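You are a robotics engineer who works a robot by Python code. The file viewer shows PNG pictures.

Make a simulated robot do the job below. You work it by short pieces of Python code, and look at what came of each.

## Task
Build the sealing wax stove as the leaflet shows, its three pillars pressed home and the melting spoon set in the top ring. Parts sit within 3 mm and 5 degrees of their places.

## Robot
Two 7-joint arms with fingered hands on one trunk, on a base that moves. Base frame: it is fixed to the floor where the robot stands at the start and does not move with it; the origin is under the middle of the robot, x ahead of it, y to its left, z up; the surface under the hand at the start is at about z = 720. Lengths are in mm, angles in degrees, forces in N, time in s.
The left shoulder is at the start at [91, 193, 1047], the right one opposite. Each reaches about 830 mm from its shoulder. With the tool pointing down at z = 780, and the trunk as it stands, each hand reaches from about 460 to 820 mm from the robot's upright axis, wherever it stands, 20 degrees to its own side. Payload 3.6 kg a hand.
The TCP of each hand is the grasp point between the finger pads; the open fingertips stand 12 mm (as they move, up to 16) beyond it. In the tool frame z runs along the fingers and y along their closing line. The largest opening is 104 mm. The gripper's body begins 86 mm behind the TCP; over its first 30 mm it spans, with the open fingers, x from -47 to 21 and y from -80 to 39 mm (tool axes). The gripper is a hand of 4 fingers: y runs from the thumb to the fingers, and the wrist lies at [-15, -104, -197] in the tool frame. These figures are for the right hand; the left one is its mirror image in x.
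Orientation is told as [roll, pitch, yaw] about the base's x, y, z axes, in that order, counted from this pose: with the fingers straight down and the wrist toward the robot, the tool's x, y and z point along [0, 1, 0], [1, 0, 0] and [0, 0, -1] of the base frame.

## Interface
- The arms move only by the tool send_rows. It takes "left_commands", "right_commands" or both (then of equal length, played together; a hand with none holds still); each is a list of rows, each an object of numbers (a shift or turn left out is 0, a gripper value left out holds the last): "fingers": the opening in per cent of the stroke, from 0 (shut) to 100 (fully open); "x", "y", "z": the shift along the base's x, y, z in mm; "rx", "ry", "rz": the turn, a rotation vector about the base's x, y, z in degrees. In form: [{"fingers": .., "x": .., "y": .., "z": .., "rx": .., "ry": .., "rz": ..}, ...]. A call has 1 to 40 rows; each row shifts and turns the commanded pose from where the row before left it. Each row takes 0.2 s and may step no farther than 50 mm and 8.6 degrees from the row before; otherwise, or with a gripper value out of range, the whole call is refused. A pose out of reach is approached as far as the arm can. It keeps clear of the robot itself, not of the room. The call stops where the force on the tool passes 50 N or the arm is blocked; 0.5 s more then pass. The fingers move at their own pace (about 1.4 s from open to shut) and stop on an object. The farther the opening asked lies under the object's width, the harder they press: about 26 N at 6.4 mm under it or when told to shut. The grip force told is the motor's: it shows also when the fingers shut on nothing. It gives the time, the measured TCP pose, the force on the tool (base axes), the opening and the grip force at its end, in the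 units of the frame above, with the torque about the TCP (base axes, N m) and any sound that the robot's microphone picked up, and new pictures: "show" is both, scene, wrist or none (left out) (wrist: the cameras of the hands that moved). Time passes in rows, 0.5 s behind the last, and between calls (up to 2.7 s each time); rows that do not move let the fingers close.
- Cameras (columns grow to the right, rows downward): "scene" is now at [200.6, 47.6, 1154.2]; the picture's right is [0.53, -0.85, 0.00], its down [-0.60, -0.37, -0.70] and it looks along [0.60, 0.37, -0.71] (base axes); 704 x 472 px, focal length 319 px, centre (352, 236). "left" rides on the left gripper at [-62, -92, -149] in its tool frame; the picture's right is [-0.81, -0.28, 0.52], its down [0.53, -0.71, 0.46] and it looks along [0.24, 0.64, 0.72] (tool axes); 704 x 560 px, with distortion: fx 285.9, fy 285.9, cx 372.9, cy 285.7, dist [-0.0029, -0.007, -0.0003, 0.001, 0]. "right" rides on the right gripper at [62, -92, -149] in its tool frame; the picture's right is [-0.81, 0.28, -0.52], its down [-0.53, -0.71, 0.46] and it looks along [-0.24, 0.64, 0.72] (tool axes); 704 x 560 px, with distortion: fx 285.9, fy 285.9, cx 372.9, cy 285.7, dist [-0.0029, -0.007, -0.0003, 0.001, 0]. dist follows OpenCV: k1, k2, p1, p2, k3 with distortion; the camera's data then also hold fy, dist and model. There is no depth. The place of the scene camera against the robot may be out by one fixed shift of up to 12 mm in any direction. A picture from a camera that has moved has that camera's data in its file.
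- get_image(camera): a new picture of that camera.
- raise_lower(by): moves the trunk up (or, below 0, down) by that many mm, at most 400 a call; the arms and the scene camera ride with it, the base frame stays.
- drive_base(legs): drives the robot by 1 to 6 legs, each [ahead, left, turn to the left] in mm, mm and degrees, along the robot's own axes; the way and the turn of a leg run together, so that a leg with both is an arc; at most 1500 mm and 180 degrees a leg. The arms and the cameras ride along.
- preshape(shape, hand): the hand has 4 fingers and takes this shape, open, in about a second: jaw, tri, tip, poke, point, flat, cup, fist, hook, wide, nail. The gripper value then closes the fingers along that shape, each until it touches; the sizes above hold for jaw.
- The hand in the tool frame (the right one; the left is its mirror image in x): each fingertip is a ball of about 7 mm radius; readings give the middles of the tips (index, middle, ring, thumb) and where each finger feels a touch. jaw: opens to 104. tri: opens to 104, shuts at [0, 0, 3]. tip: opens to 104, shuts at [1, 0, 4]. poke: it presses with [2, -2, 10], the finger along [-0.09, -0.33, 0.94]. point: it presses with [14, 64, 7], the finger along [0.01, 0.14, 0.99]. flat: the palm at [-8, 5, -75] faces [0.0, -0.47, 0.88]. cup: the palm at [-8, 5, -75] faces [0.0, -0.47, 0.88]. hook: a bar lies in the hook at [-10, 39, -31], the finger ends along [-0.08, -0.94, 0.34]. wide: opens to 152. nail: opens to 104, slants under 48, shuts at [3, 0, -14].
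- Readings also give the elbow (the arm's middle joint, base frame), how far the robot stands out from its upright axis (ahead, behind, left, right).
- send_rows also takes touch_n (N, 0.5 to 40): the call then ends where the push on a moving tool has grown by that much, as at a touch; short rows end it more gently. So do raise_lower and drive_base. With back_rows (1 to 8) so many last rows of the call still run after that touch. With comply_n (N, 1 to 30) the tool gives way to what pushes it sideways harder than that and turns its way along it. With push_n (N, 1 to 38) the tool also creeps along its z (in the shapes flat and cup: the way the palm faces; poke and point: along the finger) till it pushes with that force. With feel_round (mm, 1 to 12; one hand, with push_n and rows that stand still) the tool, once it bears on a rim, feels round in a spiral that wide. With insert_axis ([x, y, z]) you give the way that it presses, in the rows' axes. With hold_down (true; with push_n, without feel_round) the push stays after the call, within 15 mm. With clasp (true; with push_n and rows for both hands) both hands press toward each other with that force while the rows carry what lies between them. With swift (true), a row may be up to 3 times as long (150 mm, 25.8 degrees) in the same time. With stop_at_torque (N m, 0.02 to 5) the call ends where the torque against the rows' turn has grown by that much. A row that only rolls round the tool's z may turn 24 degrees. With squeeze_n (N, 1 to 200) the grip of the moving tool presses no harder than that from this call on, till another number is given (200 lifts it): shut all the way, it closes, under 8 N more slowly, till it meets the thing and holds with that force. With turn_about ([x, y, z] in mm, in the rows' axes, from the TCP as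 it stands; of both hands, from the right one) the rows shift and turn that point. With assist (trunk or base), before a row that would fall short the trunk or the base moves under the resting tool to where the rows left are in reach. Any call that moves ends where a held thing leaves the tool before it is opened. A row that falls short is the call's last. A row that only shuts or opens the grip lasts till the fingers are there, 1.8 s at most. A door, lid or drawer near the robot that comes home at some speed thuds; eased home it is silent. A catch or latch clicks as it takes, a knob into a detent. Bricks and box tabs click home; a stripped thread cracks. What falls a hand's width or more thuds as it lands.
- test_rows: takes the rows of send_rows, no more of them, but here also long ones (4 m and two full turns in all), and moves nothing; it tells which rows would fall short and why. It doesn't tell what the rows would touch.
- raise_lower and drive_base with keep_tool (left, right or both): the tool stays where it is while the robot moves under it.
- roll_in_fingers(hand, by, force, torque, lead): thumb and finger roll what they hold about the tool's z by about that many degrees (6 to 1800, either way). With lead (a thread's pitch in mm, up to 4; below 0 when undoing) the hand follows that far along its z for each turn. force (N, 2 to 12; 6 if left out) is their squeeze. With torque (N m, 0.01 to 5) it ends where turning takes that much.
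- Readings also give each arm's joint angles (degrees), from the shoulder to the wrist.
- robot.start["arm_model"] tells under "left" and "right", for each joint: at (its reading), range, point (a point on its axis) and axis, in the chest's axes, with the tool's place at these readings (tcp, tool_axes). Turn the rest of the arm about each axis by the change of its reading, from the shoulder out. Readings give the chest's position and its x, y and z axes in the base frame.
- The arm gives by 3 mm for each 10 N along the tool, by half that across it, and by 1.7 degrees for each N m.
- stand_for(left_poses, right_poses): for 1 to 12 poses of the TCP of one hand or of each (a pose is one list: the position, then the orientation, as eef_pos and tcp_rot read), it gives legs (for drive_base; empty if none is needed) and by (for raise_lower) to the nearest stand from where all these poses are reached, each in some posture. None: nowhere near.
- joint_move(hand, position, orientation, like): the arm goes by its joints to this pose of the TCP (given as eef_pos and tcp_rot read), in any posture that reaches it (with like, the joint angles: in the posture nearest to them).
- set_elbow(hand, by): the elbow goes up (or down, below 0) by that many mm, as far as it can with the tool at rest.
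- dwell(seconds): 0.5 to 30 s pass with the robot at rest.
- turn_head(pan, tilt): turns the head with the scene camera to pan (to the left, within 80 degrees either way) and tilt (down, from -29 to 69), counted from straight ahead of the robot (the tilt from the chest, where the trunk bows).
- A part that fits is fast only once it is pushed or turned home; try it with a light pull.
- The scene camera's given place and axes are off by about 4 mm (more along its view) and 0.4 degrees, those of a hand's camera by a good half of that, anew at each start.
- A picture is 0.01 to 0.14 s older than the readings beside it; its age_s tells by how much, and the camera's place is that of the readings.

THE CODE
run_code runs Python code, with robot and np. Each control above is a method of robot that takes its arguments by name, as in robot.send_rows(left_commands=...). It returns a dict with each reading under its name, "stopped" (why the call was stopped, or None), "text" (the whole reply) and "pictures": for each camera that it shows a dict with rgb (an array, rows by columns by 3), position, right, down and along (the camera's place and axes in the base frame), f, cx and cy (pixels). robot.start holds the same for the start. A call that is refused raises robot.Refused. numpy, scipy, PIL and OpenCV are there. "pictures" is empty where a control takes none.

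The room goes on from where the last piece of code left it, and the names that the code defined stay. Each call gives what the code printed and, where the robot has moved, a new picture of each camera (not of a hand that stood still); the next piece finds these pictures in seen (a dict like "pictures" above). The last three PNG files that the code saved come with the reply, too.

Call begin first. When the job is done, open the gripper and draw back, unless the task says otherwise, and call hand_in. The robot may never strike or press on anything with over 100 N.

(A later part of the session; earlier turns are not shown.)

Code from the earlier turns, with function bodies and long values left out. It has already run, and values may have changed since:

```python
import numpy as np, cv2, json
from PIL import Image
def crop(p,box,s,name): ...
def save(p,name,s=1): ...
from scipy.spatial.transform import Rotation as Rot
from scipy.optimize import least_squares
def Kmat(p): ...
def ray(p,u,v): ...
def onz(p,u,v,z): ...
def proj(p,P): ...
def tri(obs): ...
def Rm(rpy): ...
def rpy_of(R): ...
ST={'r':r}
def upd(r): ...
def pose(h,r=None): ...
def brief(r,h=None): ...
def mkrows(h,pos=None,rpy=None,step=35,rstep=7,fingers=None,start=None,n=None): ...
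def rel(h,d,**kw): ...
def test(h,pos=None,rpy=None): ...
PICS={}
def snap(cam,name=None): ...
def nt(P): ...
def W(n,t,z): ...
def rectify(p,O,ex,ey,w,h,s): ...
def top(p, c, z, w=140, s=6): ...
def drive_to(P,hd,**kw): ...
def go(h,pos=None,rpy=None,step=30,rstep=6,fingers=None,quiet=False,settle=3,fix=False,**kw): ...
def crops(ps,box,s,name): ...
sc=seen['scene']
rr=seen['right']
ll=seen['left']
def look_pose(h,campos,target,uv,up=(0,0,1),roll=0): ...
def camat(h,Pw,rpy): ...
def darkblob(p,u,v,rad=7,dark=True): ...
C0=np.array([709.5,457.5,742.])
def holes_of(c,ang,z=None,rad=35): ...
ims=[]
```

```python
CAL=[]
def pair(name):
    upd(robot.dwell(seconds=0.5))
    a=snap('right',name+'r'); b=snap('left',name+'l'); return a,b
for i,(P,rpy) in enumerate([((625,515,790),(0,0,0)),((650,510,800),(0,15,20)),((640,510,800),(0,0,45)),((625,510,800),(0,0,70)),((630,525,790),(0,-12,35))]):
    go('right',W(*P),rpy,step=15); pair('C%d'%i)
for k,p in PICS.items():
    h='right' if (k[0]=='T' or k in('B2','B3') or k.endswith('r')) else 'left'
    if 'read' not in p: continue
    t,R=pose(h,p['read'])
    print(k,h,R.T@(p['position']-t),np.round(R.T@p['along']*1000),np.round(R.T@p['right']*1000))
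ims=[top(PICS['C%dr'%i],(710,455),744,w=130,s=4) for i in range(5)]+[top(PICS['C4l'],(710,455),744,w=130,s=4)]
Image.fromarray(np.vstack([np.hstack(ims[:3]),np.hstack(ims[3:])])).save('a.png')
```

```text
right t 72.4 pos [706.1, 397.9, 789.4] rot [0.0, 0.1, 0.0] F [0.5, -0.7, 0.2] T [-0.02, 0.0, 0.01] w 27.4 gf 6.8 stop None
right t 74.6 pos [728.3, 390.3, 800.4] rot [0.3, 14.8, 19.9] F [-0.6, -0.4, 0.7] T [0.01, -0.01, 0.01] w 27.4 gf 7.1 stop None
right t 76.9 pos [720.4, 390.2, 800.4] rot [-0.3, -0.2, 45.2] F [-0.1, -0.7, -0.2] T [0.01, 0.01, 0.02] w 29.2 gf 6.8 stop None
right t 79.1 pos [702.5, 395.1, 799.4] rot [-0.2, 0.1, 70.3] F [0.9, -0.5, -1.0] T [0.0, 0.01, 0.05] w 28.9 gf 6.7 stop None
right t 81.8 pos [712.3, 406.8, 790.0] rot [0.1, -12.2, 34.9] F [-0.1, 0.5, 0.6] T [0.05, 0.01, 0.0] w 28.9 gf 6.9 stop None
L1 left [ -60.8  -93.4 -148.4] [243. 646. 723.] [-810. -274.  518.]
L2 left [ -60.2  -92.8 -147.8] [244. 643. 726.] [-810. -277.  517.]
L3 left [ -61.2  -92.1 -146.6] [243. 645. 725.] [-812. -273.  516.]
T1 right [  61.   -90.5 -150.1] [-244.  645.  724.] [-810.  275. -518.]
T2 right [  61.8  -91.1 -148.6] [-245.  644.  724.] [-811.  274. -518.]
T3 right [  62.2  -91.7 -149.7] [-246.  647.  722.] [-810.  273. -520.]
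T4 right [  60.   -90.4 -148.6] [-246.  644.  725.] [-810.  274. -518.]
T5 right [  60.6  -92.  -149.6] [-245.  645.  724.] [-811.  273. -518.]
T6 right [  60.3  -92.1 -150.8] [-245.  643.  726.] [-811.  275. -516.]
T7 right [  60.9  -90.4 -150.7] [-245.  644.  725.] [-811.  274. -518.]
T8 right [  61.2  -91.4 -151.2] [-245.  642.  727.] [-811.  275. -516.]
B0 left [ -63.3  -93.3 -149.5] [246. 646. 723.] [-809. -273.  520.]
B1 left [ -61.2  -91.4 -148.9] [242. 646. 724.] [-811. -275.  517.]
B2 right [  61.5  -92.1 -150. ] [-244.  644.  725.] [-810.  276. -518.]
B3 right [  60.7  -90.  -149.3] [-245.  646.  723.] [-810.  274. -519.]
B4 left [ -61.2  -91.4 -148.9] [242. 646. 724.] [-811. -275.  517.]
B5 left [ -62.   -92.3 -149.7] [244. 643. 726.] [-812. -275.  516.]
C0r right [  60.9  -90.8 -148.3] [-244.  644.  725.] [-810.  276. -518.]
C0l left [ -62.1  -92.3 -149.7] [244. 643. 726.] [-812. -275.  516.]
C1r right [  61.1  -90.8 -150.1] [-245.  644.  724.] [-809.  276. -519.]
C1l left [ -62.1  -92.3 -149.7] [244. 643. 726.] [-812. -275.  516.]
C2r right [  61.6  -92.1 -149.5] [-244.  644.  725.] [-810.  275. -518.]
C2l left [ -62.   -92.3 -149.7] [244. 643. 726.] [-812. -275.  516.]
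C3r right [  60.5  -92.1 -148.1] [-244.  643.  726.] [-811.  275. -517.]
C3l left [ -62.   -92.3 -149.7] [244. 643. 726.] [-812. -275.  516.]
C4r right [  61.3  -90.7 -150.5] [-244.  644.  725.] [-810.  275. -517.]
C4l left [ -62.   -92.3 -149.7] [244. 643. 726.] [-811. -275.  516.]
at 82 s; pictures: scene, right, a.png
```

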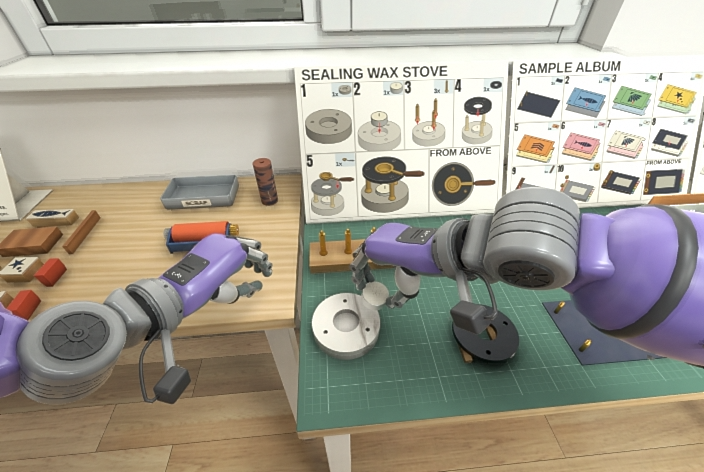

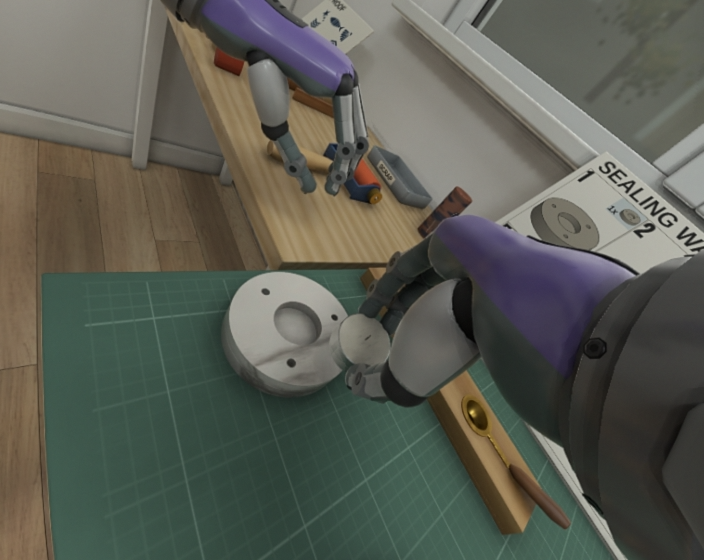

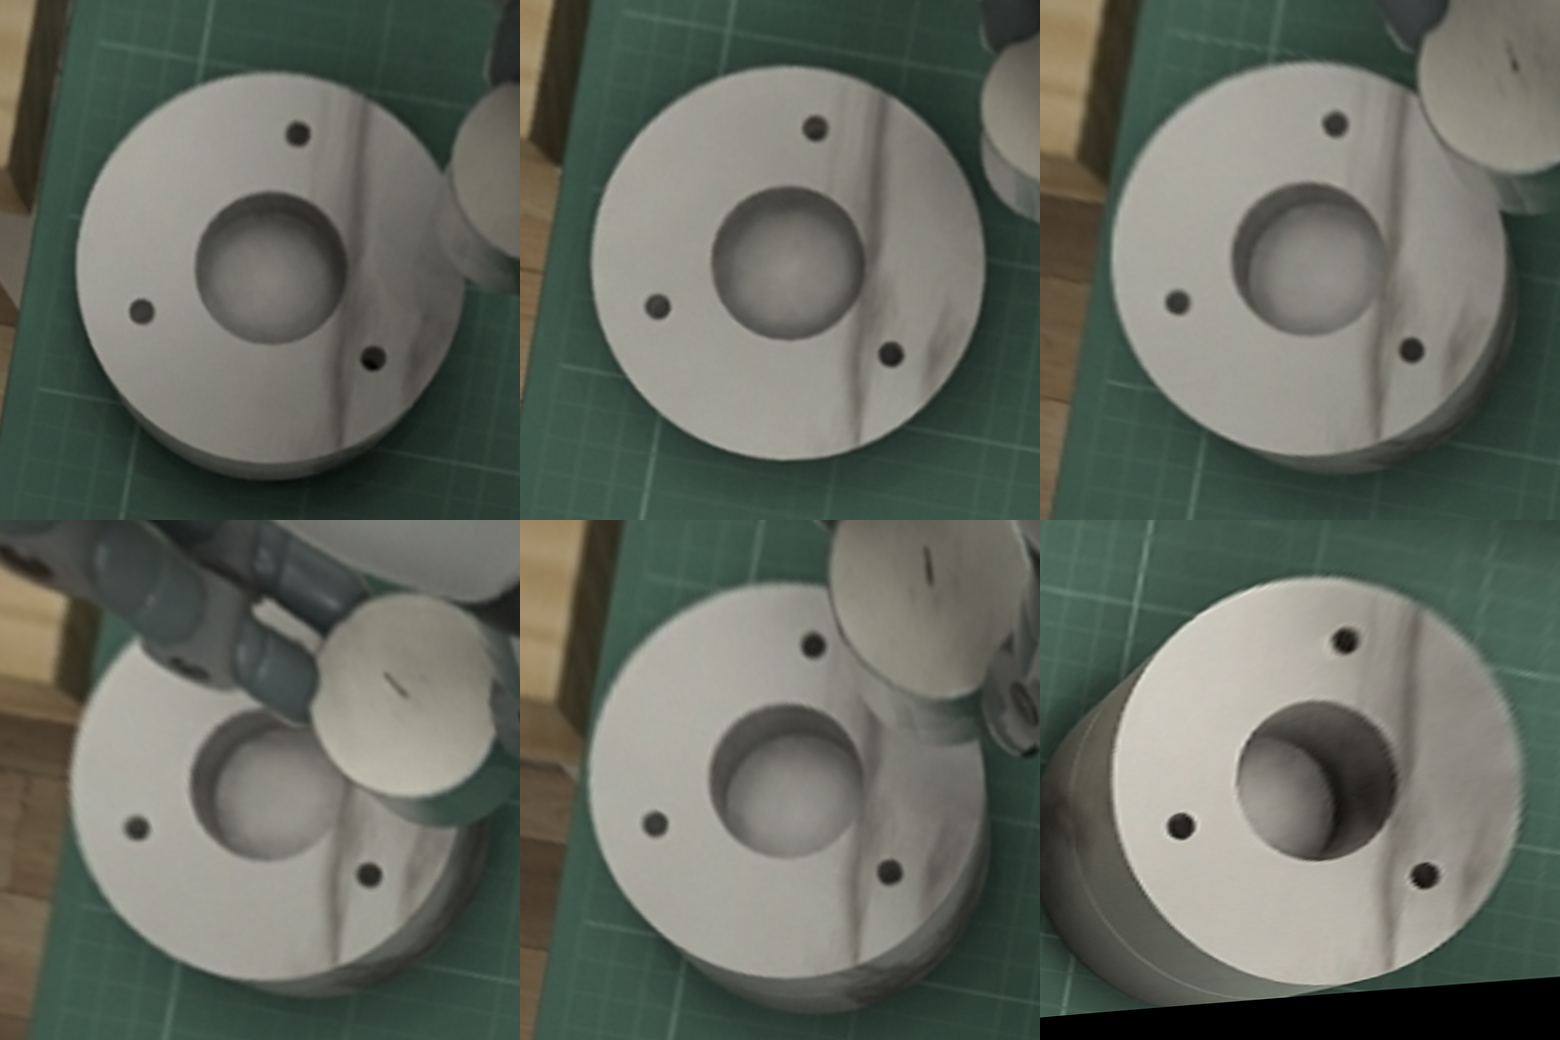

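```python
from scipy.ndimage import map_coordinates, gaussian_filter
def adj(p,x,about=None):
    """camera moved by x[:3] mm and turned by x[3:6] deg (base axes) about 'about'"""
    q=dict(p); Rr=Rot.from_rotvec(x[3:6],degrees=True).as_matrix()
    a=p['position'] if about is None else np.array(about)
    q['position']=a+Rr@(p['position']-a)+x[:3]
    for k in('right','down','along'): q[k]=Rr@p[k]
    return q
def circ(c,r,ang,ax=(0,0,1)):
    ax=np.array(ax,float);ax/=np.linalg.norm(ax)
    e1=np.array([1.,0,0]);e1-=ax*(e1@ax);e1/=np.linalg.norm(e1);e2=np.cross(ax,e1)
    a=np.radians(ang)
    return np.array(c)+r*(np.cos(a)[:,None]*e1+np.sin(a)[:,None]*e2)
def img_f(p):
    if '_f' not in p: p['_f']=gaussian_filter(p['rgb'].astype(float),(0.5,0.5,0))
    return p['_f']
def find_edges(p,uv,nrm,k,sign=0,minG=4):
    I=img_f(p); s=np.arange(-k-1,k+1.01,0.25)
    X=uv[:,None,0]+nrm[:,None,0]*s; Y=uv[:,None,1]+nrm[:,None,1]*s
    V=np.stack([map_coordinates(I[...,c],[Y,X],order=1,mode='nearest') for c in range(3)],-1)
    D=V[:,4:]-V[:,:-4]; sc_=s[2:-2]
    G=np.sqrt((D**2).mean(-1)) if sign==0 else sign*D.mean(-1)
    G=gaussian_filter(G,(0,1.5))
    Gw=G*np.exp(-0.5*(sc_/(k*1.2))**2)
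    j=Gw.argmax(1); j=np.clip(j,1,len(sc_)-2); i=np.arange(len(uv))
    for _ in range(3):
        j=np.clip(j+np.where(G[i,j+1]>G[i,j],1,np.where(G[i,j-1]>G[i,j],-1,0)),1,len(sc_)-2)
    g0,g1,g2=G[i,j-1],G[i,j],G[i,j+1]
    off=sc_[j]+0.25*np.clip(0.5*(g0-g2)/(g0-2*g1+g2-1e-9),-1,1)
    H,Wd=I.shape[:2]
    ok=(g1>minG)&(j>1)&(j<len(sc_)-2)&(uv[:,0]>k+2)&(uv[:,0]<Wd-k-3)&(uv[:,1]>k+2)&(uv[:,1]<H-k-3)
    return uv+nrm*off[:,None],ok
def curve_nrm(p,P,P2,C):
    uv=proj(p,P);t=proj(p,P2)-uv;n=np.stack([t[:,1],-t[:,0]],1);n/=np.linalg.norm(n,axis=1)[:,None]+1e-12
    c=proj(p,C); n*=np.sign(((uv-c)*n).sum(1))[:,None]
    return uv,n
def base_model(c,ang,Ro,Ri,Rh,rh,d=0,holes=(0,1,2),inner=True):
    Ps=[];Cs=[];Sg=[]
    a=np.arange(0,360,4.)+d; Ps.append(circ(c,Ro,a)); Cs.append(np.tile(c,(len(a),1)));Sg+=[-1]*len(a)
    if inner:
        a=np.arange(0,360,8.)+d; Ps.append(circ(c,Ri,a)); Cs.append(np.tile(c,(len(a),1)));Sg+=[1]*len(a)
    for i,hc in enumerate(holes_of(c,ang,rad=Rh)):
        if i not in holes: continue
        a=np.arange(0,360,22.5)+d; Ps.append(circ(hc,rh,a)); Cs.append(np.tile(hc,(len(a),1)));Sg+=[1]*len(a)
    return np.vstack(Ps),np.vstack(Cs),np.array(Sg)
BM=dict(c=np.array([710.,453,744]),ang=-11.5,Ro=50,Ri=19.5,Rh=35,rh=3.)
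def fit_base(p,ks=(7,4,2.5,2,1.5),x0=None,holes=(0,1,2),inner=True,srot=0.4,ret=False):
    x=np.zeros(6) if x0 is None else np.array(x0,float)
    P,C,Sg=base_model(**BM,holes=holes,inner=inner);P2,_,_=base_model(**BM,d=0.5,holes=holes,inner=inner)
    for k in ks:
        q=adj(p,x,BM['c']); uv,n=curve_nrm(q,P,P2,C)
        e,ok=find_edges(p,uv,n*Sg[:,None],k,sign=1,minG=8)
        f=lambda x:np.r_[((proj(adj(p,x,BM['c']),P[ok])-e[ok])*n[ok]).sum(1)/0.3,x[:3]/8,x[3:]/srot]
        x=least_squares(f,x,loss='cauchy',f_scale=max(1,k/1.5)).x
    res=f(x)[:-6]*0.3; inl=np.abs(res)<0.7
    q=adj(p,x,BM['c']); q['x']=x; q['fit']=(int(inl.sum()),len(P),round(float(np.sqrt((res[inl]**2).mean())),2))
    if ret:
        idx=np.where(ok)[0][inl]; return q,(idx,e[idx],n[idx])
    return q
ED={}
np.set_printoptions(precision=2)
keys=['B2','B3','B6','C0r','C1r','C2r','C3r','C4r','B0','B1','B5']
for k in keys:
    q,ED[k]=fit_base(PICS[k],ret=True); print(k,q['x'],q['fit'])
hand_of=lambda k:'right' if (k in('B2','B3','B6') or k.endswith('r')) else 'left'
def mount(p,m):
    Rc=np.stack([p['right'],p['down'],p['along']],1)
    return adj(p,np.r_[Rc@m[:3],Rc@m[3:]])
def resid(v):
    bm=dict(c=v[:3],ang=v[3],Ro=v[4],Ri=v[5],Rh=v[6],rh=v[7]);P,_,_=base_model(**bm)
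    M={'right':v[8:14],'left':v[14:20]};out=[]
    for i,k in enumerate(keys):
        x=v[20+6*i:26+6*i]; q=adj(mount(PICS[k],M[hand_of(k)]),x); idx,e,n=ED[k]
        out+=[((proj(q,P[idx])-e)*n).sum(1)/0.5,x[:3]/0.6,x[3:]/0.1]
    for m in M.values(): out+=[m[:3]/2.,m[3:]/0.25]
    return np.concatenate(out)
v0=np.r_[BM['c'],-11.5,50,19.5,35,3,np.zeros(12+6*len(keys))]
sol=least_squares(resid,v0);v=sol.x
sd=np.sqrt(np.diag(np.linalg.inv(sol.jac.T@sol.jac)))
print(v[:8],sd[:8]);print(v[8:14],v[14:20],sd[8:20]);print(v[20:].reshape(-1,6))
```

```text
B2 [-0.47 -0.42  3.31 -0.2   0.09 -0.06] (178, 183, 0.12)
B3 [-1.74 -0.63  3.65 -0.21  0.14 -0.05] (167, 183, 0.14)
B6 [ 0.2  -1.52  3.51 -0.24  0.09 -0.01] (176, 183, 0.11)
C0r [-0.41  0.85  5.05 -0.11  0.28 -0.15] (174, 183, 0.18)
C1r [-0.05 -0.44  3.78 -0.13  0.21 -0.  ] (183, 183, 0.17)
C2r [-1.96 -1.37  3.48 -0.3   0.06 -0.08] (167, 183, 0.13)
C3r [-1.01 -3.19  4.51 -0.08  0.03 -0.16] (124, 183, 0.15)
C4r [-1.73 -1.41  2.47 -0.28  0.1  -0.12] (158, 183, 0.16)
B0 [ 1.44 -1.92 -1.43  0.21  0.18  0.17] (100, 183, 0.19)
B1 [ 0.91 -2.27 -1.5   0.17  0.03  0.38] (111, 183, 0.2)
B5 [ 2.17 -1.83 -2.59  0.14 -0.21  0.22] (181, 183, 0.21)
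[708.3  454.71 743.38 -11.58  49.93  19.55  34.9    3.13] [0.66 0.67 1.23 0.16 0.17 0.07 0.12 0.02]
[-1.24 -2.2  -3.8  -0.26  0.1  -0.02] [ 2.43  1.22  0.62 -0.07 -0.12  0.11] [0.89 0.84 1.04 0.11 0.1  0.12 1.03 1.12 0.96 0.12 0.14 0.09]
[[ 0.42  0.34 -0.3   0.01 -0.02  0.01]
 [-0.45 -0.02 -0.03 -0.01  0.05  0.01]
 [ 0.54 -0.17 -0.03 -0.04 -0.08 -0.02]
 [-0.24  0.23  1.06  0.02 -0.03 -0.02]
 [ 0.03 -0.28 -0.25 -0.03  0.01 -0.  ]
 [-0.48  0.21 -0.11 -0.01  0.05  0.02]
 [-0.01 -0.18  0.51  0.05 -0.01 -0.04]
 [ 0.09  0.03 -0.56 -0.05  0.05  0.  ]
 [ 0.27 -0.36  0.02 -0.01  0.01  0.01]
 [-0.53 -0.17  0.24 -0.03  0.04  0.01]
 [ 0.36  0.36 -0.56  0.05 -0.08  0.01]]
at 82 s; pictures: none, as the robot has not moved
```

```python
BM=dict(c=np.array([708.3,454.7,743.3]),ang=-11.6,Ro=50,Ri=19.57,Rh=34.95,rh=3.13)
MNT={'right':v[8:14].copy(),'left':v[14:20].copy()}
def cal(p,h): return mount(p,MNT[h])
def zoom(p,center,half,s,curves=(),pts=()):
    """crop about a 3D point, with overlays"""
    c=proj(p,center)[0] if len(center)==3 else np.array(center,float)
    u0,v0=c[0]-half,c[1]-half
    M=np.array([[1/s,0,u0],[0,1/s,v0]])
    im=cv2.warpAffine(p['rgb'],M,(int(2*half*s),int(2*half*s)),flags=cv2.INTER_CUBIC|cv2.WARP_INVERSE_MAP)
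    for cv_ in curves:
        col=(255,0,0)
        if isinstance(cv_,tuple): cv_,col=cv_
        uv=(proj(p,cv_)-[u0,v0])*s
        for a in uv: cv2.circle(im,(int(round(a[0]*8)),int(round(a[1]*8))),8,col,-1,cv2.LINE_AA,3)
    for a in pts:
        a=(np.array(a)-[u0,v0])*s; cv2.circle(im,(int(round(a[0]*8)),int(round(a[1]*8))),10,(0,255,255),-1,cv2.LINE_AA,3)
    return im
def sheet(ims,name,cols=3):
    h=max(i.shape[0] for i in ims);w=max(i.shape[1] for i in ims)
    rows=int(np.ceil(len(ims)/cols));out=np.zeros((rows*h,cols*w,3),np.uint8)
    for k,i in enumerate(ims): out[k//cols*h:k//cols*h+i.shape[0],k%cols*w:k%cols*w+i.shape[1]]=i
    Image.fromarray(out).save(name)
def pairfit(name,**kw):
    return fit_base(cal(PICS[name+'r'],'right'),ks=(4,2.5,1.5),srot=0.15,**kw),fit_base(cal(PICS[name+'l'],'left'),ks=(4,2.5,1.5),srot=0.15,**kw)
A=np.arange(0,360,8.)
ims=[]
for nm in ['C0','C2','C3']:
    a,b=pairfit(nm);t,R=pose('right',a['read']);print(a['x'],b['x'])
    c=t+R@np.array([1,-1.5,0]);cv_=[circ(c,18.8,A),circ(c-[0,0,15],18.8,A)]
    ims+=[zoom(a,c-[0,0,7],50,5,cv_),zoom(b,c-[0,0,7],62.5,4,cv_)]
sheet(ims[0::2]+ims[1::2],'a.png')
```

```text
[-0.34  0.26  1.47  0.01  0.06 -0.07] [ 0.45  0.64 -0.54  0.02 -0.11 -0.06]
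[-0.84  0.09 -0.   -0.06  0.02 -0.02] [ 0.48  0.61 -0.5   0.03 -0.1  -0.04]
[-0.14 -0.46  1.16  0.01  0.02 -0.1 ] [ 0.47  0.61 -0.54  0.02 -0.11 -0.05]
at 82 s; pictures: a.png
```

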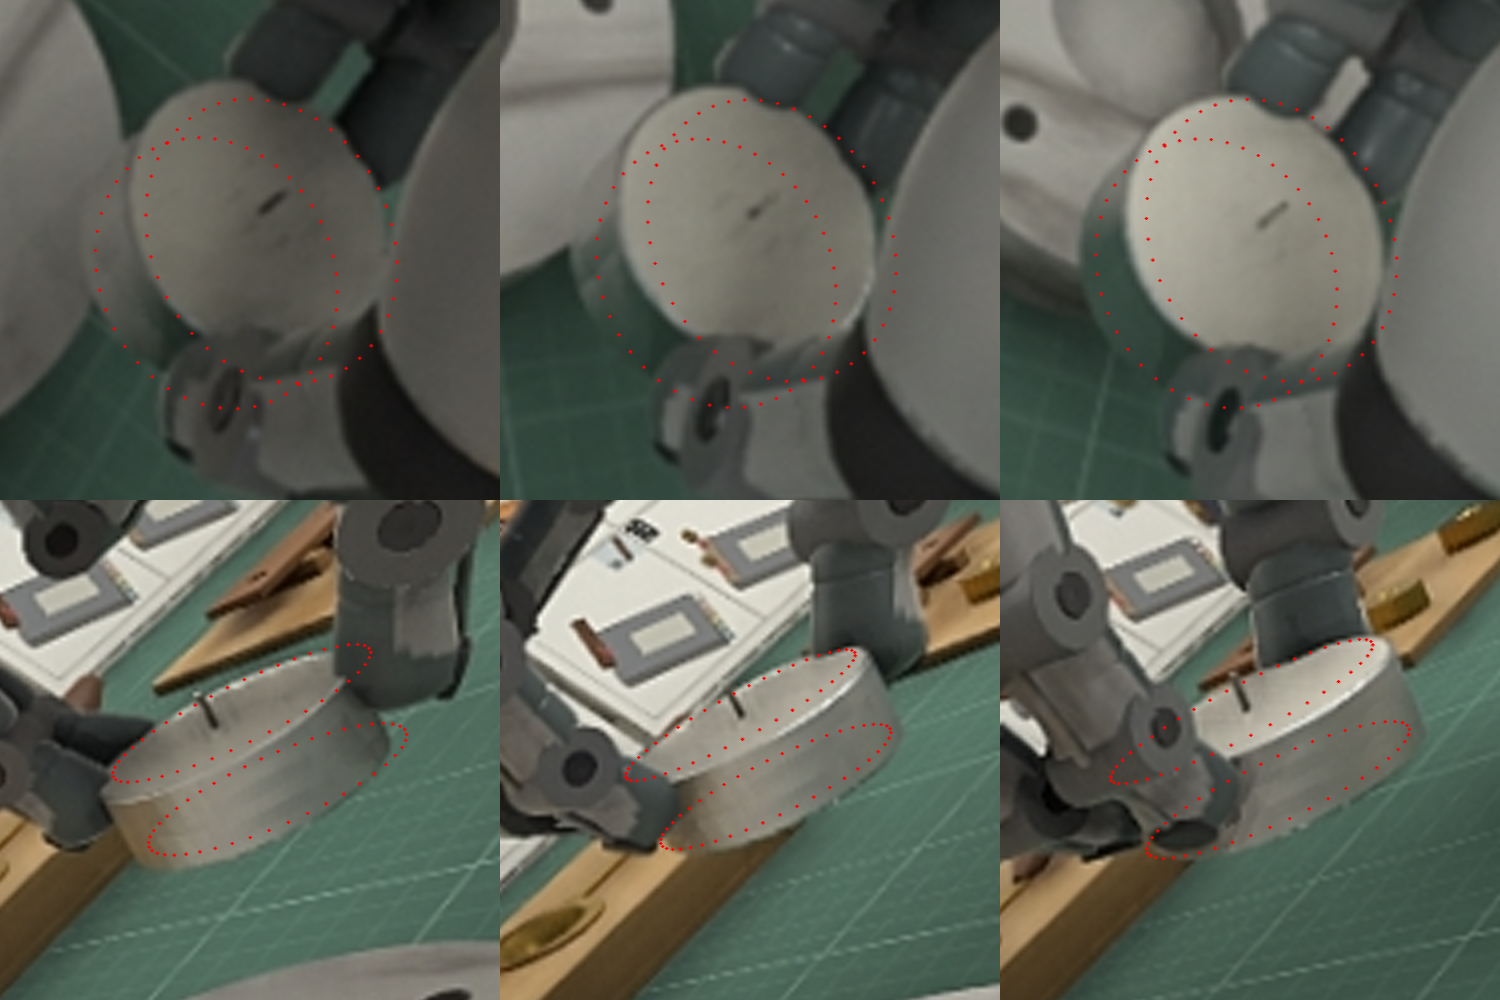

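```python
def axis_of(x): 
    a=np.array([np.tan(np.radians(x[0])),np.tan(np.radians(x[1])),1.]);return a/np.linalg.norm(a)
def tea_model(p,x,d=0):
    c=x[:3];ax=axis_of(x[3:5]);Rr,Hh=x[5],x[6]
    a=np.arange(0,360,6.)+d; cb=c-ax*Hh
    return np.vstack([circ(c,Rr,a,ax),circ(cb,Rr,a,ax)]),np.vstack([np.tile(c,(60,1)),np.tile(cb,(60,1))])
def fit_tea(ps,x0,ks=(4,3,2,1.5,1.2),RH=(19,15.5),sRH=(1,1)):
    x=np.array(x0,float)
    for k in ks:
        obs=[]
        for p in ps:
            P,C=tea_model(p,x);P2,_=tea_model(p,x,0.5)
            vis=np.r_[np.ones(60,bool),((P[60:]-C[60:])*(p['position']-P[60:])).sum(1)>0]
            uv,n=curve_nrm(p,P,P2,C); e,ok=find_edges(p,uv,n,k,minG=5); ok&=vis; obs.append((p,ok,e,n))
        f=lambda x:np.concatenate([((proj(p,tea_model(p,x)[0][ok])-e[ok])*n[ok]).sum(1)/0.3 for p,ok,e,n in obs]+[(x[5:7]-RH)/sRH])
        x=least_squares(f,x,loss='cauchy',f_scale=max(1,k/1.5)).x
    r_=f(x)[:-2]*.3
    return x,(int((abs(r_)<.6).sum()),len(r_))
ims=[]
for nm in ['C0','C2','C3']:
    a,b=pairfit(nm);t,R=pose('right',a['read'])
    c=t+R@np.array([4,-1.,0])
    x,q=fit_tea([a,b],np.r_[c,0,0,19,15.5]);print(R.T@(x[:3]-t),R.T@axis_of(x[3:5]),x,q)
    cv_=[tea_model(a,x)[0]]
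    ims+=[zoom(a,c-[0,0,7],50,5,cv_),zoom(b,c-[0,0,7],62.5,4,cv_)]
sheet(ims[0::2]+ims[1::2],'a.png')
```

```text
[4.09 0.3  0.32] [ 0.08  0.01 -1.  ] [706.5  401.99 789.27   0.84   4.56  18.81  14.68] (102, 121)
[ 5.   -1.42  0.23] [ 0.08  0.02 -1.  ] [715.96 392.84 800.15  -2.42   4.26  18.61  15.33] (113, 128)
[ 3.58 -1.84  0.57] [ 0.07  0.04 -1.  ] [698.61 394.67 798.92  -3.11   3.38  18.68  14.57] (98, 125)
at 82 s; pictures: a.png
```

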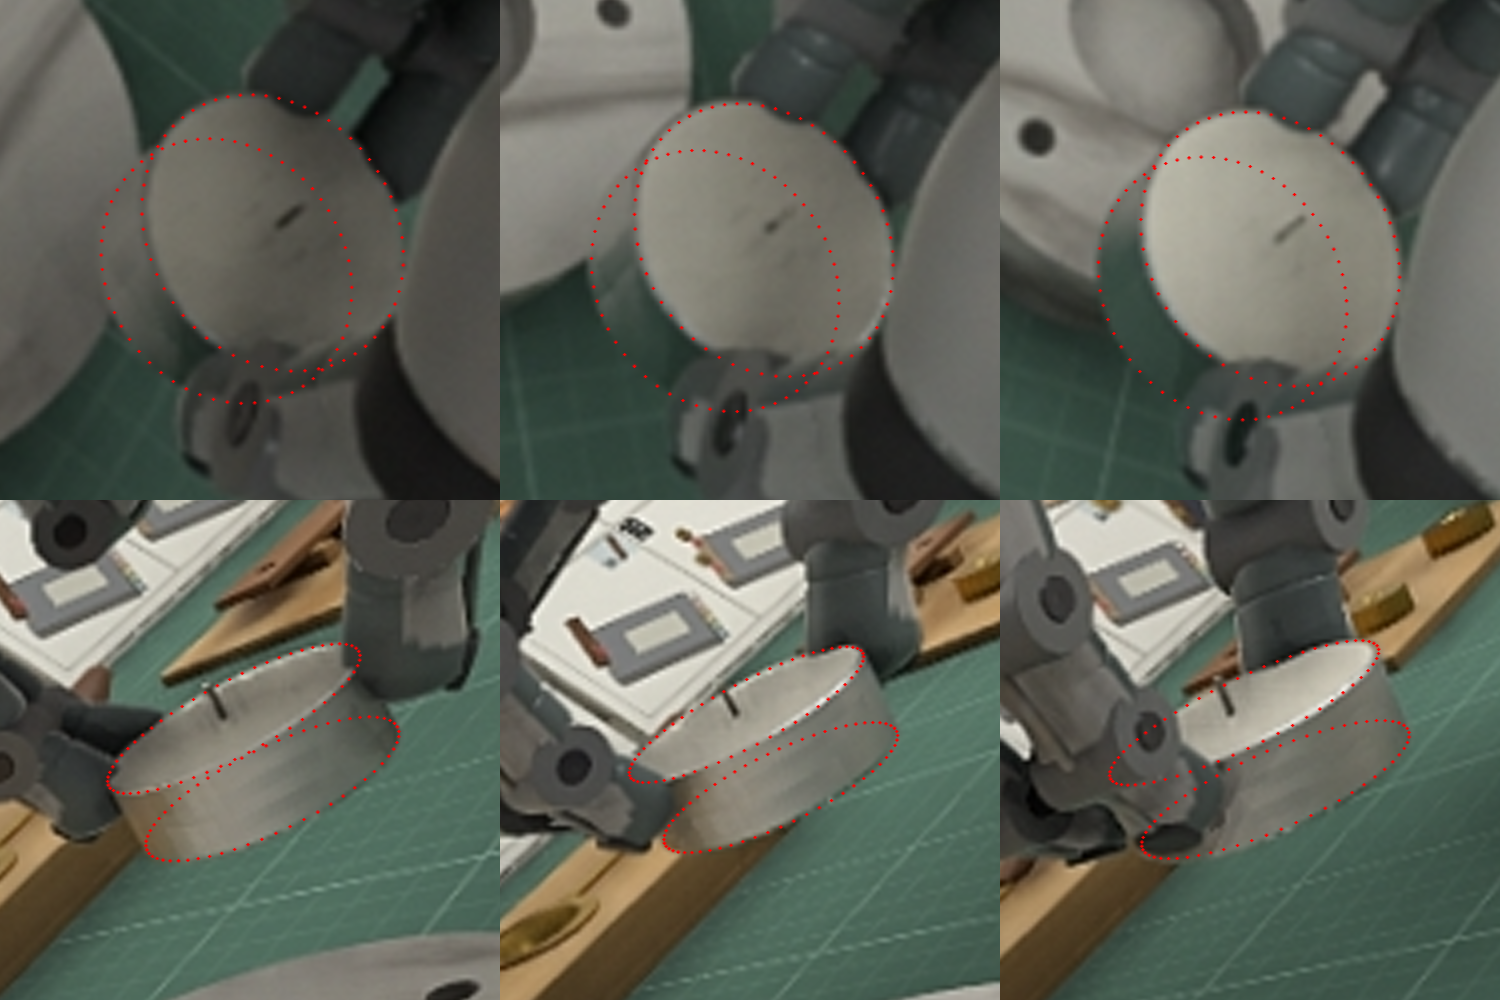

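```python
def align(a,b):
    a=np.array(a,float)/np.linalg.norm(a);b=np.array(b,float)/np.linalg.norm(b)
    c=np.cross(a,b);s=np.linalg.norm(c)
    return np.eye(3) if s<1e-9 else Rot.from_rotvec(c/s*np.arctan2(s,a@b)).as_matrix()
ut=np.array([.077,.025,-1]);ct=np.array([4.2,-1.3,0.4])
Rt=align(Rm([0,0,30])@ut,[0,0,1])@Rm([0,0,30])
tgt=BM['c']+[0,0,21]-Rt@ct
go('right',tgt+[0,0,22],rpy_of(Rt),step=12,quiet=True)
go('right',tgt,rpy_of(Rt),step=6)
def meas_tea(nm,**kw):
    pair(nm);a,b=pairfit(nm,**kw);t,R=pose('right',a['read'])
    x,q=fit_tea([a,b],np.r_[t+R@ct,0,0,18.7,15],RH=(18.7,15),sRH=(.1,.1))
    bot=x[:3]-axis_of(x[3:5])*x[6]
    print('cams',a['x'],a['fit'],b['x'],b['fit']);print('bottom-rel',bot-BM['c'],'tilt',x[3:5],q)
    cv_=[tea_model(a,x)[0],(base_model(**BM)[0],(0,0,255))]
    sheet([zoom(a,bot,80,4.5,cv_),zoom(b,bot,90,4,cv_)],'a.png',2)
    return x,bot
x,bot=meas_tea('D0',inner=False)
```

```text
right t 85.5 pos [711.0, 449.8, 764.1] rot [4.4, -1.1, 29.8] F [-0.7, -0.5, -0.3] T [0.0, 0.01, 0.03] w 29.7 gf 6.7 stop None
cams [-0.38 -1.35  0.46 -0.   -0.   -0.04] (94, 138, 0.17) [ 0.42  0.78 -0.45  0.09 -0.12 -0.  ] (98, 138, 0.17)
bottom-rel [ 1.58 -2.04  5.58] tilt [-1.32  1.97] (104, 132)
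at 86 s; pictures: scene, right, a.png
```

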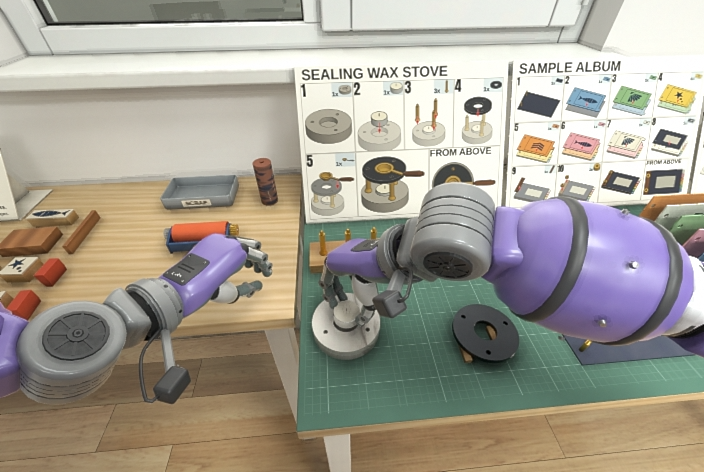

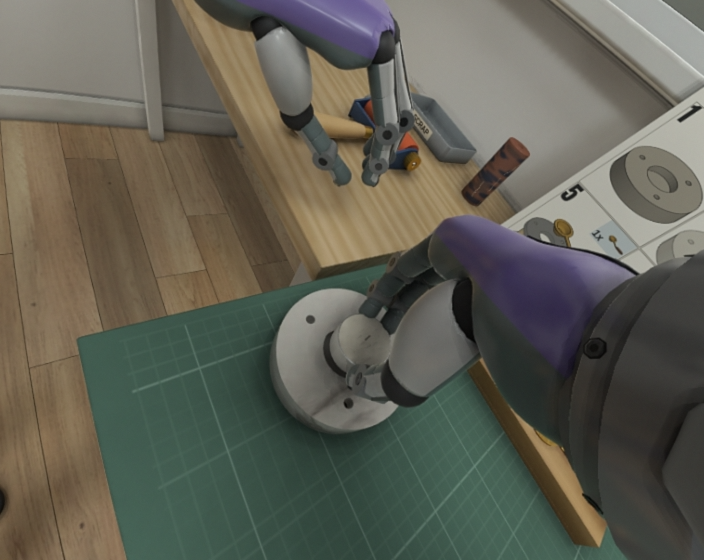

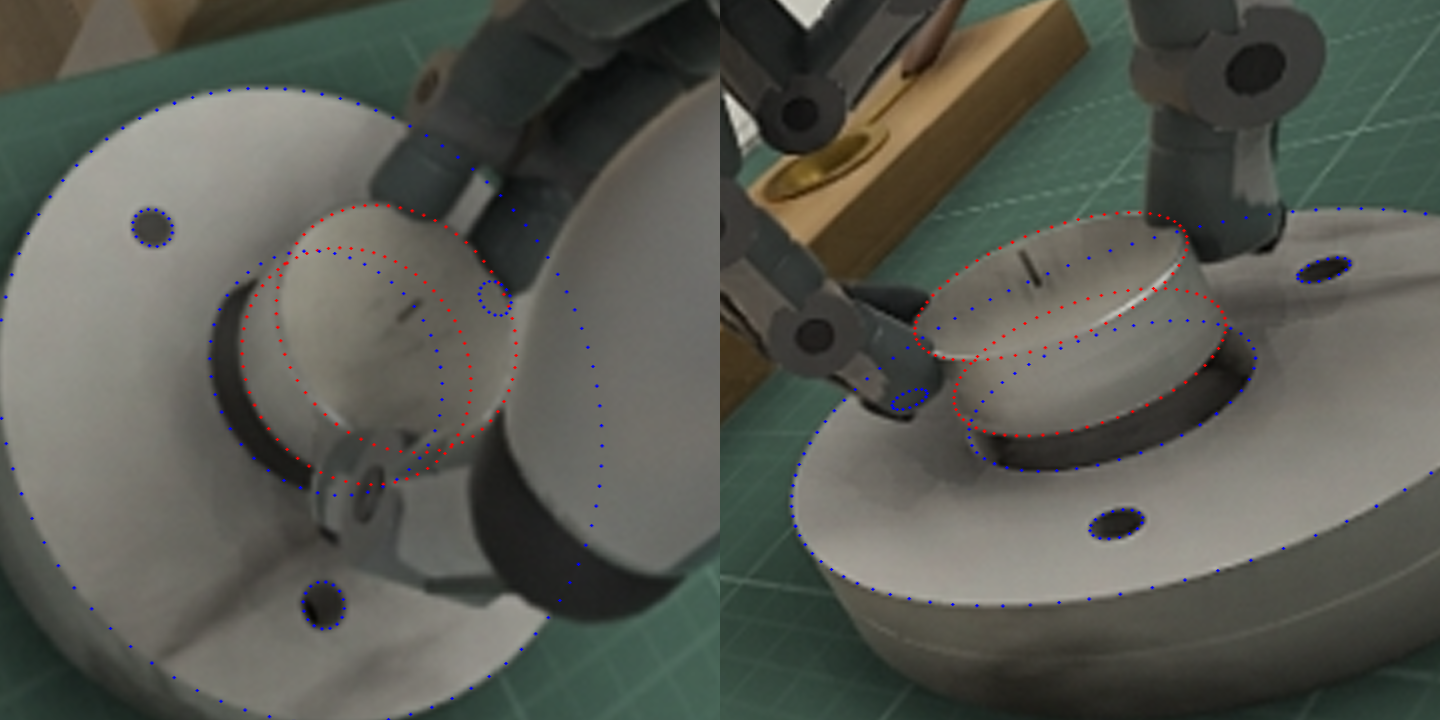

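```python
def nudge(h,d,rv=(0,0,0),about=None,n=2,settle=4,**kw):
    d=np.array(d,float);rv=np.array(rv,float)
    if about is not None:
        t=pose(h)[0];Rr=Rot.from_rotvec(rv,degrees=True).as_matrix();d=d+(np.array(about)+Rr@(t-about)-t)
    rows=[dict(zip(['x','y','z','rx','ry','rz'],[float(a) for a in np.r_[d,rv]/n])) for _ in range(n)]+[{'x':0.}]*settle
    r=upd(robot.send_rows(**{h+'_commands':rows},**kw));brief(r,h);return r
def rv_to_up(ax): return Rot.from_matrix(align(ax,[0,0,1])).as_rotvec(degrees=True)
nudge('right',BM['c']+[0,0,2.5]-bot,rv_to_up(axis_of(x[3:5])),about=bot)
x,bot=meas_tea('D1',inner=False)
```

```text
right t 87.3 pos [709.0, 452.6, 761.3] rot [6.6, -1.5, 29.7] F [1.0, -1.0, -0.1] T [-0.01, -0.03, 0.04] w 29.7 gf 7.3 stop None
cams [-0.46 -1.08  0.21 -0.13 -0.19 -0.11] (92, 138, 0.15) [ 0.4   0.78 -0.44  0.08 -0.11  0.04] (99, 138, 0.2)
bottom-rel [-0.13  0.66  2.31] tilt [-0.55 -0.11] (115, 147)
at 88 s; pictures: scene, right, a.png
```

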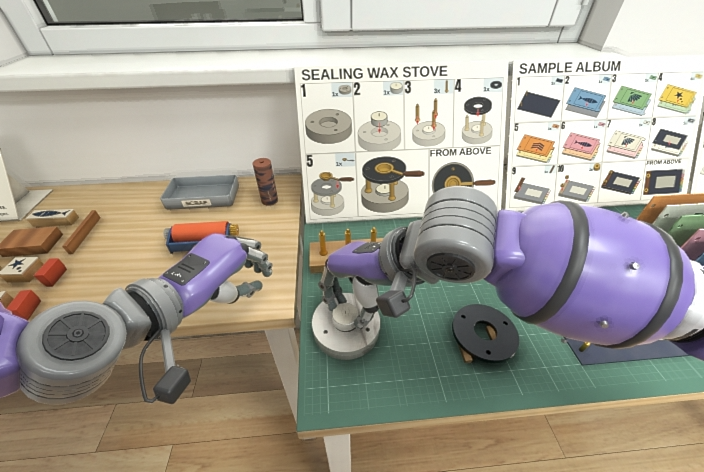

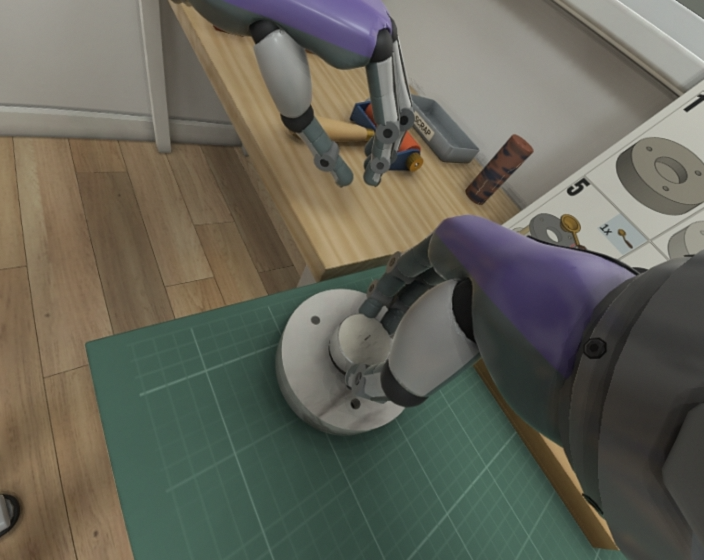

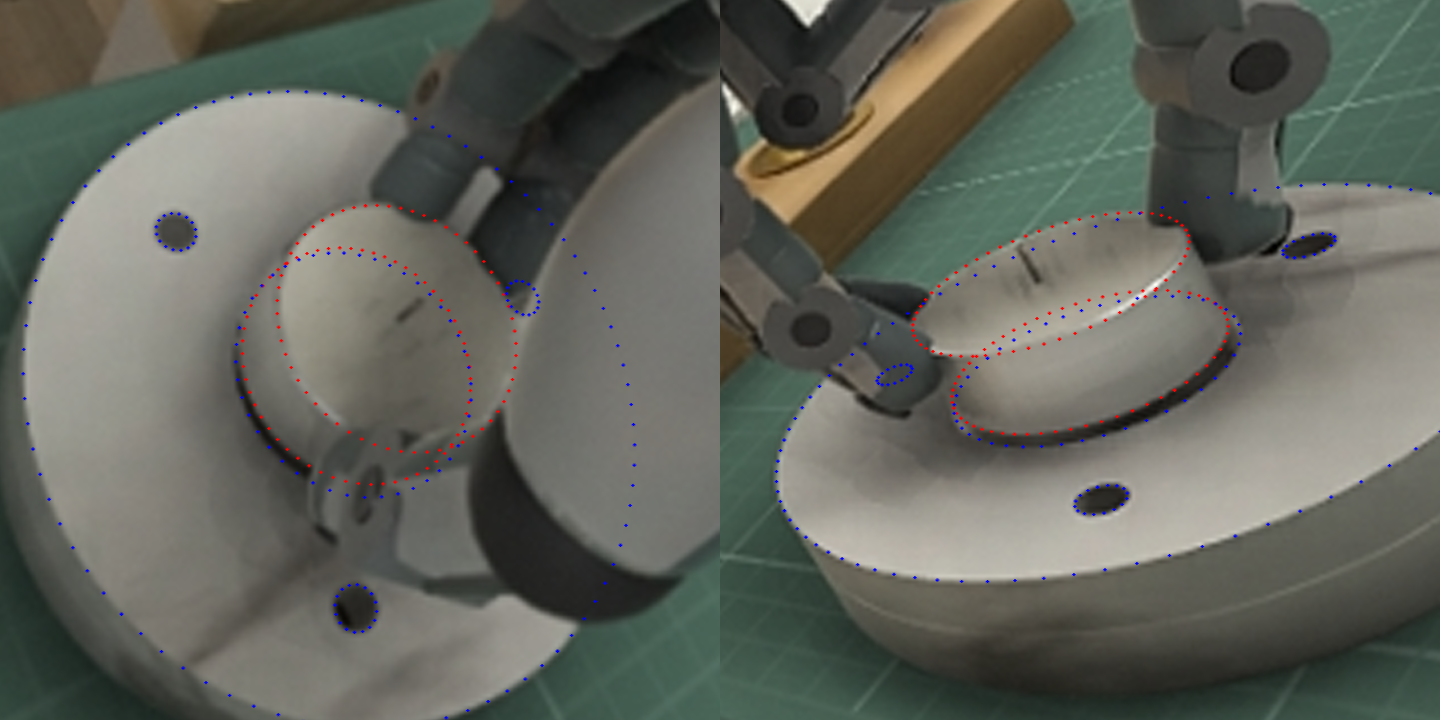

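```python
nudge('right',[0.1,-0.55,-0.5],n=1,settle=2)
r=upd(robot.send_rows(right_commands=[{'z':-0.8}]*5+[{'x':0}]*3,touch_n=2.0));brief(r,'right')
x,bot=meas_tea('D2',inner=False)
```

```text
right t 88.5 pos [709.0, 452.6, 761.3] rot [6.6, -1.5, 29.7] F [0.0, 0.3, 0.8] T [0.0, 0.02, -0.03] w 29.7 gf 6.6 stop None
right t 90.4 pos [709.9, 452.0, 756.9] rot [6.6, -1.5, 29.7] F [1.3, -0.4, 0.9] T [0.03, -0.01, -0.01] w 29.7 gf 7.2 stop stopped in row 7 (right hand): the force on the tool changed by as much as was asked; the commanded pose now lies on the row's line, as far along as the tool got
cams [-0.06  0.45 -0.16 -0.07 -0.13 -0.02] (89, 138, 0.15) [ 0.44  0.73 -0.46  0.05 -0.13  0.01] (104, 138, 0.18)
bottom-rel [-0.14  0.45 -1.3 ] tilt [ 0.67 -2.45] (99, 126)
at 91 s; pictures: scene, right, a.png
```

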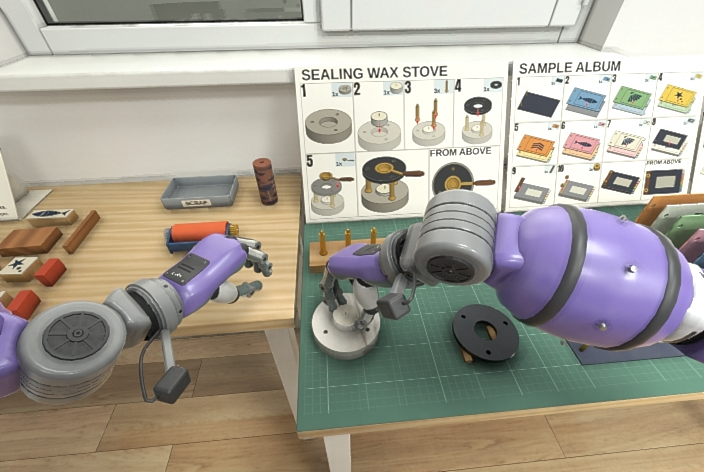

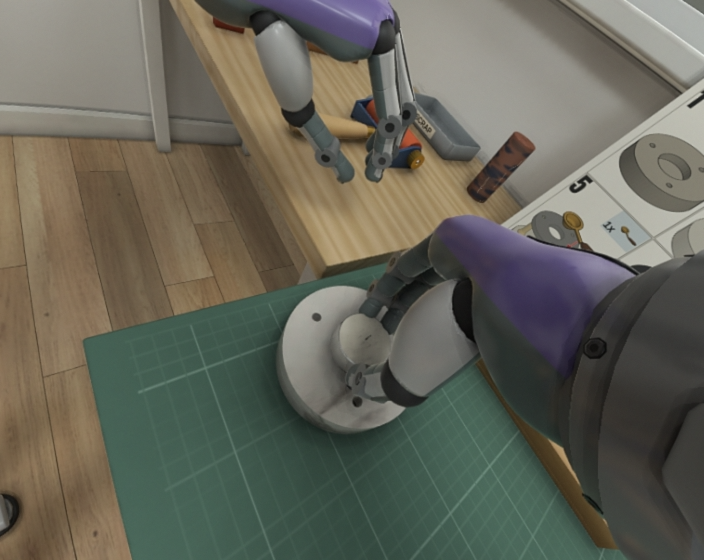

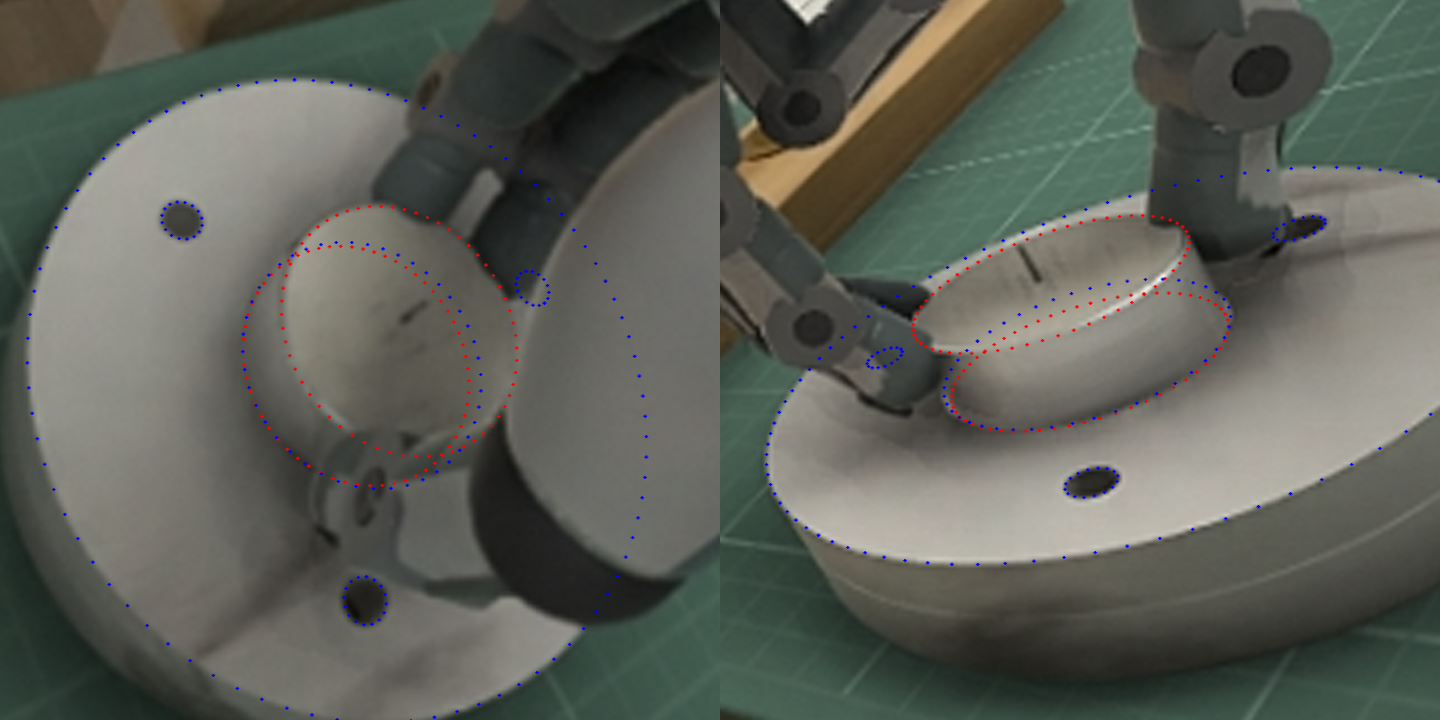

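```python
nudge('right',[0.,-0.9,0],n=1,settle=3)
r=upd(robot.send_rows(right_commands=[{'z':-0.7}]*5+[{'x':0}]*3,touch_n=2.5));brief(r,'right');print(r.get('right_touch'))
x,bot=meas_tea('D3',inner=False)
```

```text
right t 91.8 pos [709.9, 452.0, 756.9] rot [6.6, -1.5, 29.7] F [0.8, 0.2, 0.6] T [0.01, 0.0, -0.02] w 29.7 gf 6.4 stop None
right t 93.5 pos [710.1, 451.1, 755.3] rot [6.6, -1.5, 29.7] F [0.7, -0.8, 0.7] T [0.01, 0.01, -0.02] w 29.9 gf 6.9 stop stopped in row 6 (right hand): the force on the tool changed by as much as was asked; the commanded pose now lies on the row's line, as far along as the tool got
[[7.8, 17.2, 3.9], [-5.7, 14.0, 4.9], None, [1.1, -19.0, 3.3]]
cams [ 0.79  0.64  0.35 -0.07 -0.2   0.01] (86, 138, 0.16) [ 0.44  0.73 -0.45  0.06 -0.11  0.02] (102, 138, 0.18)
bottom-rel [-0.31  0.52 -2.25] tilt [ 3.02 -5.12] (95, 118)
at 94 s; pictures: scene, a.png
```

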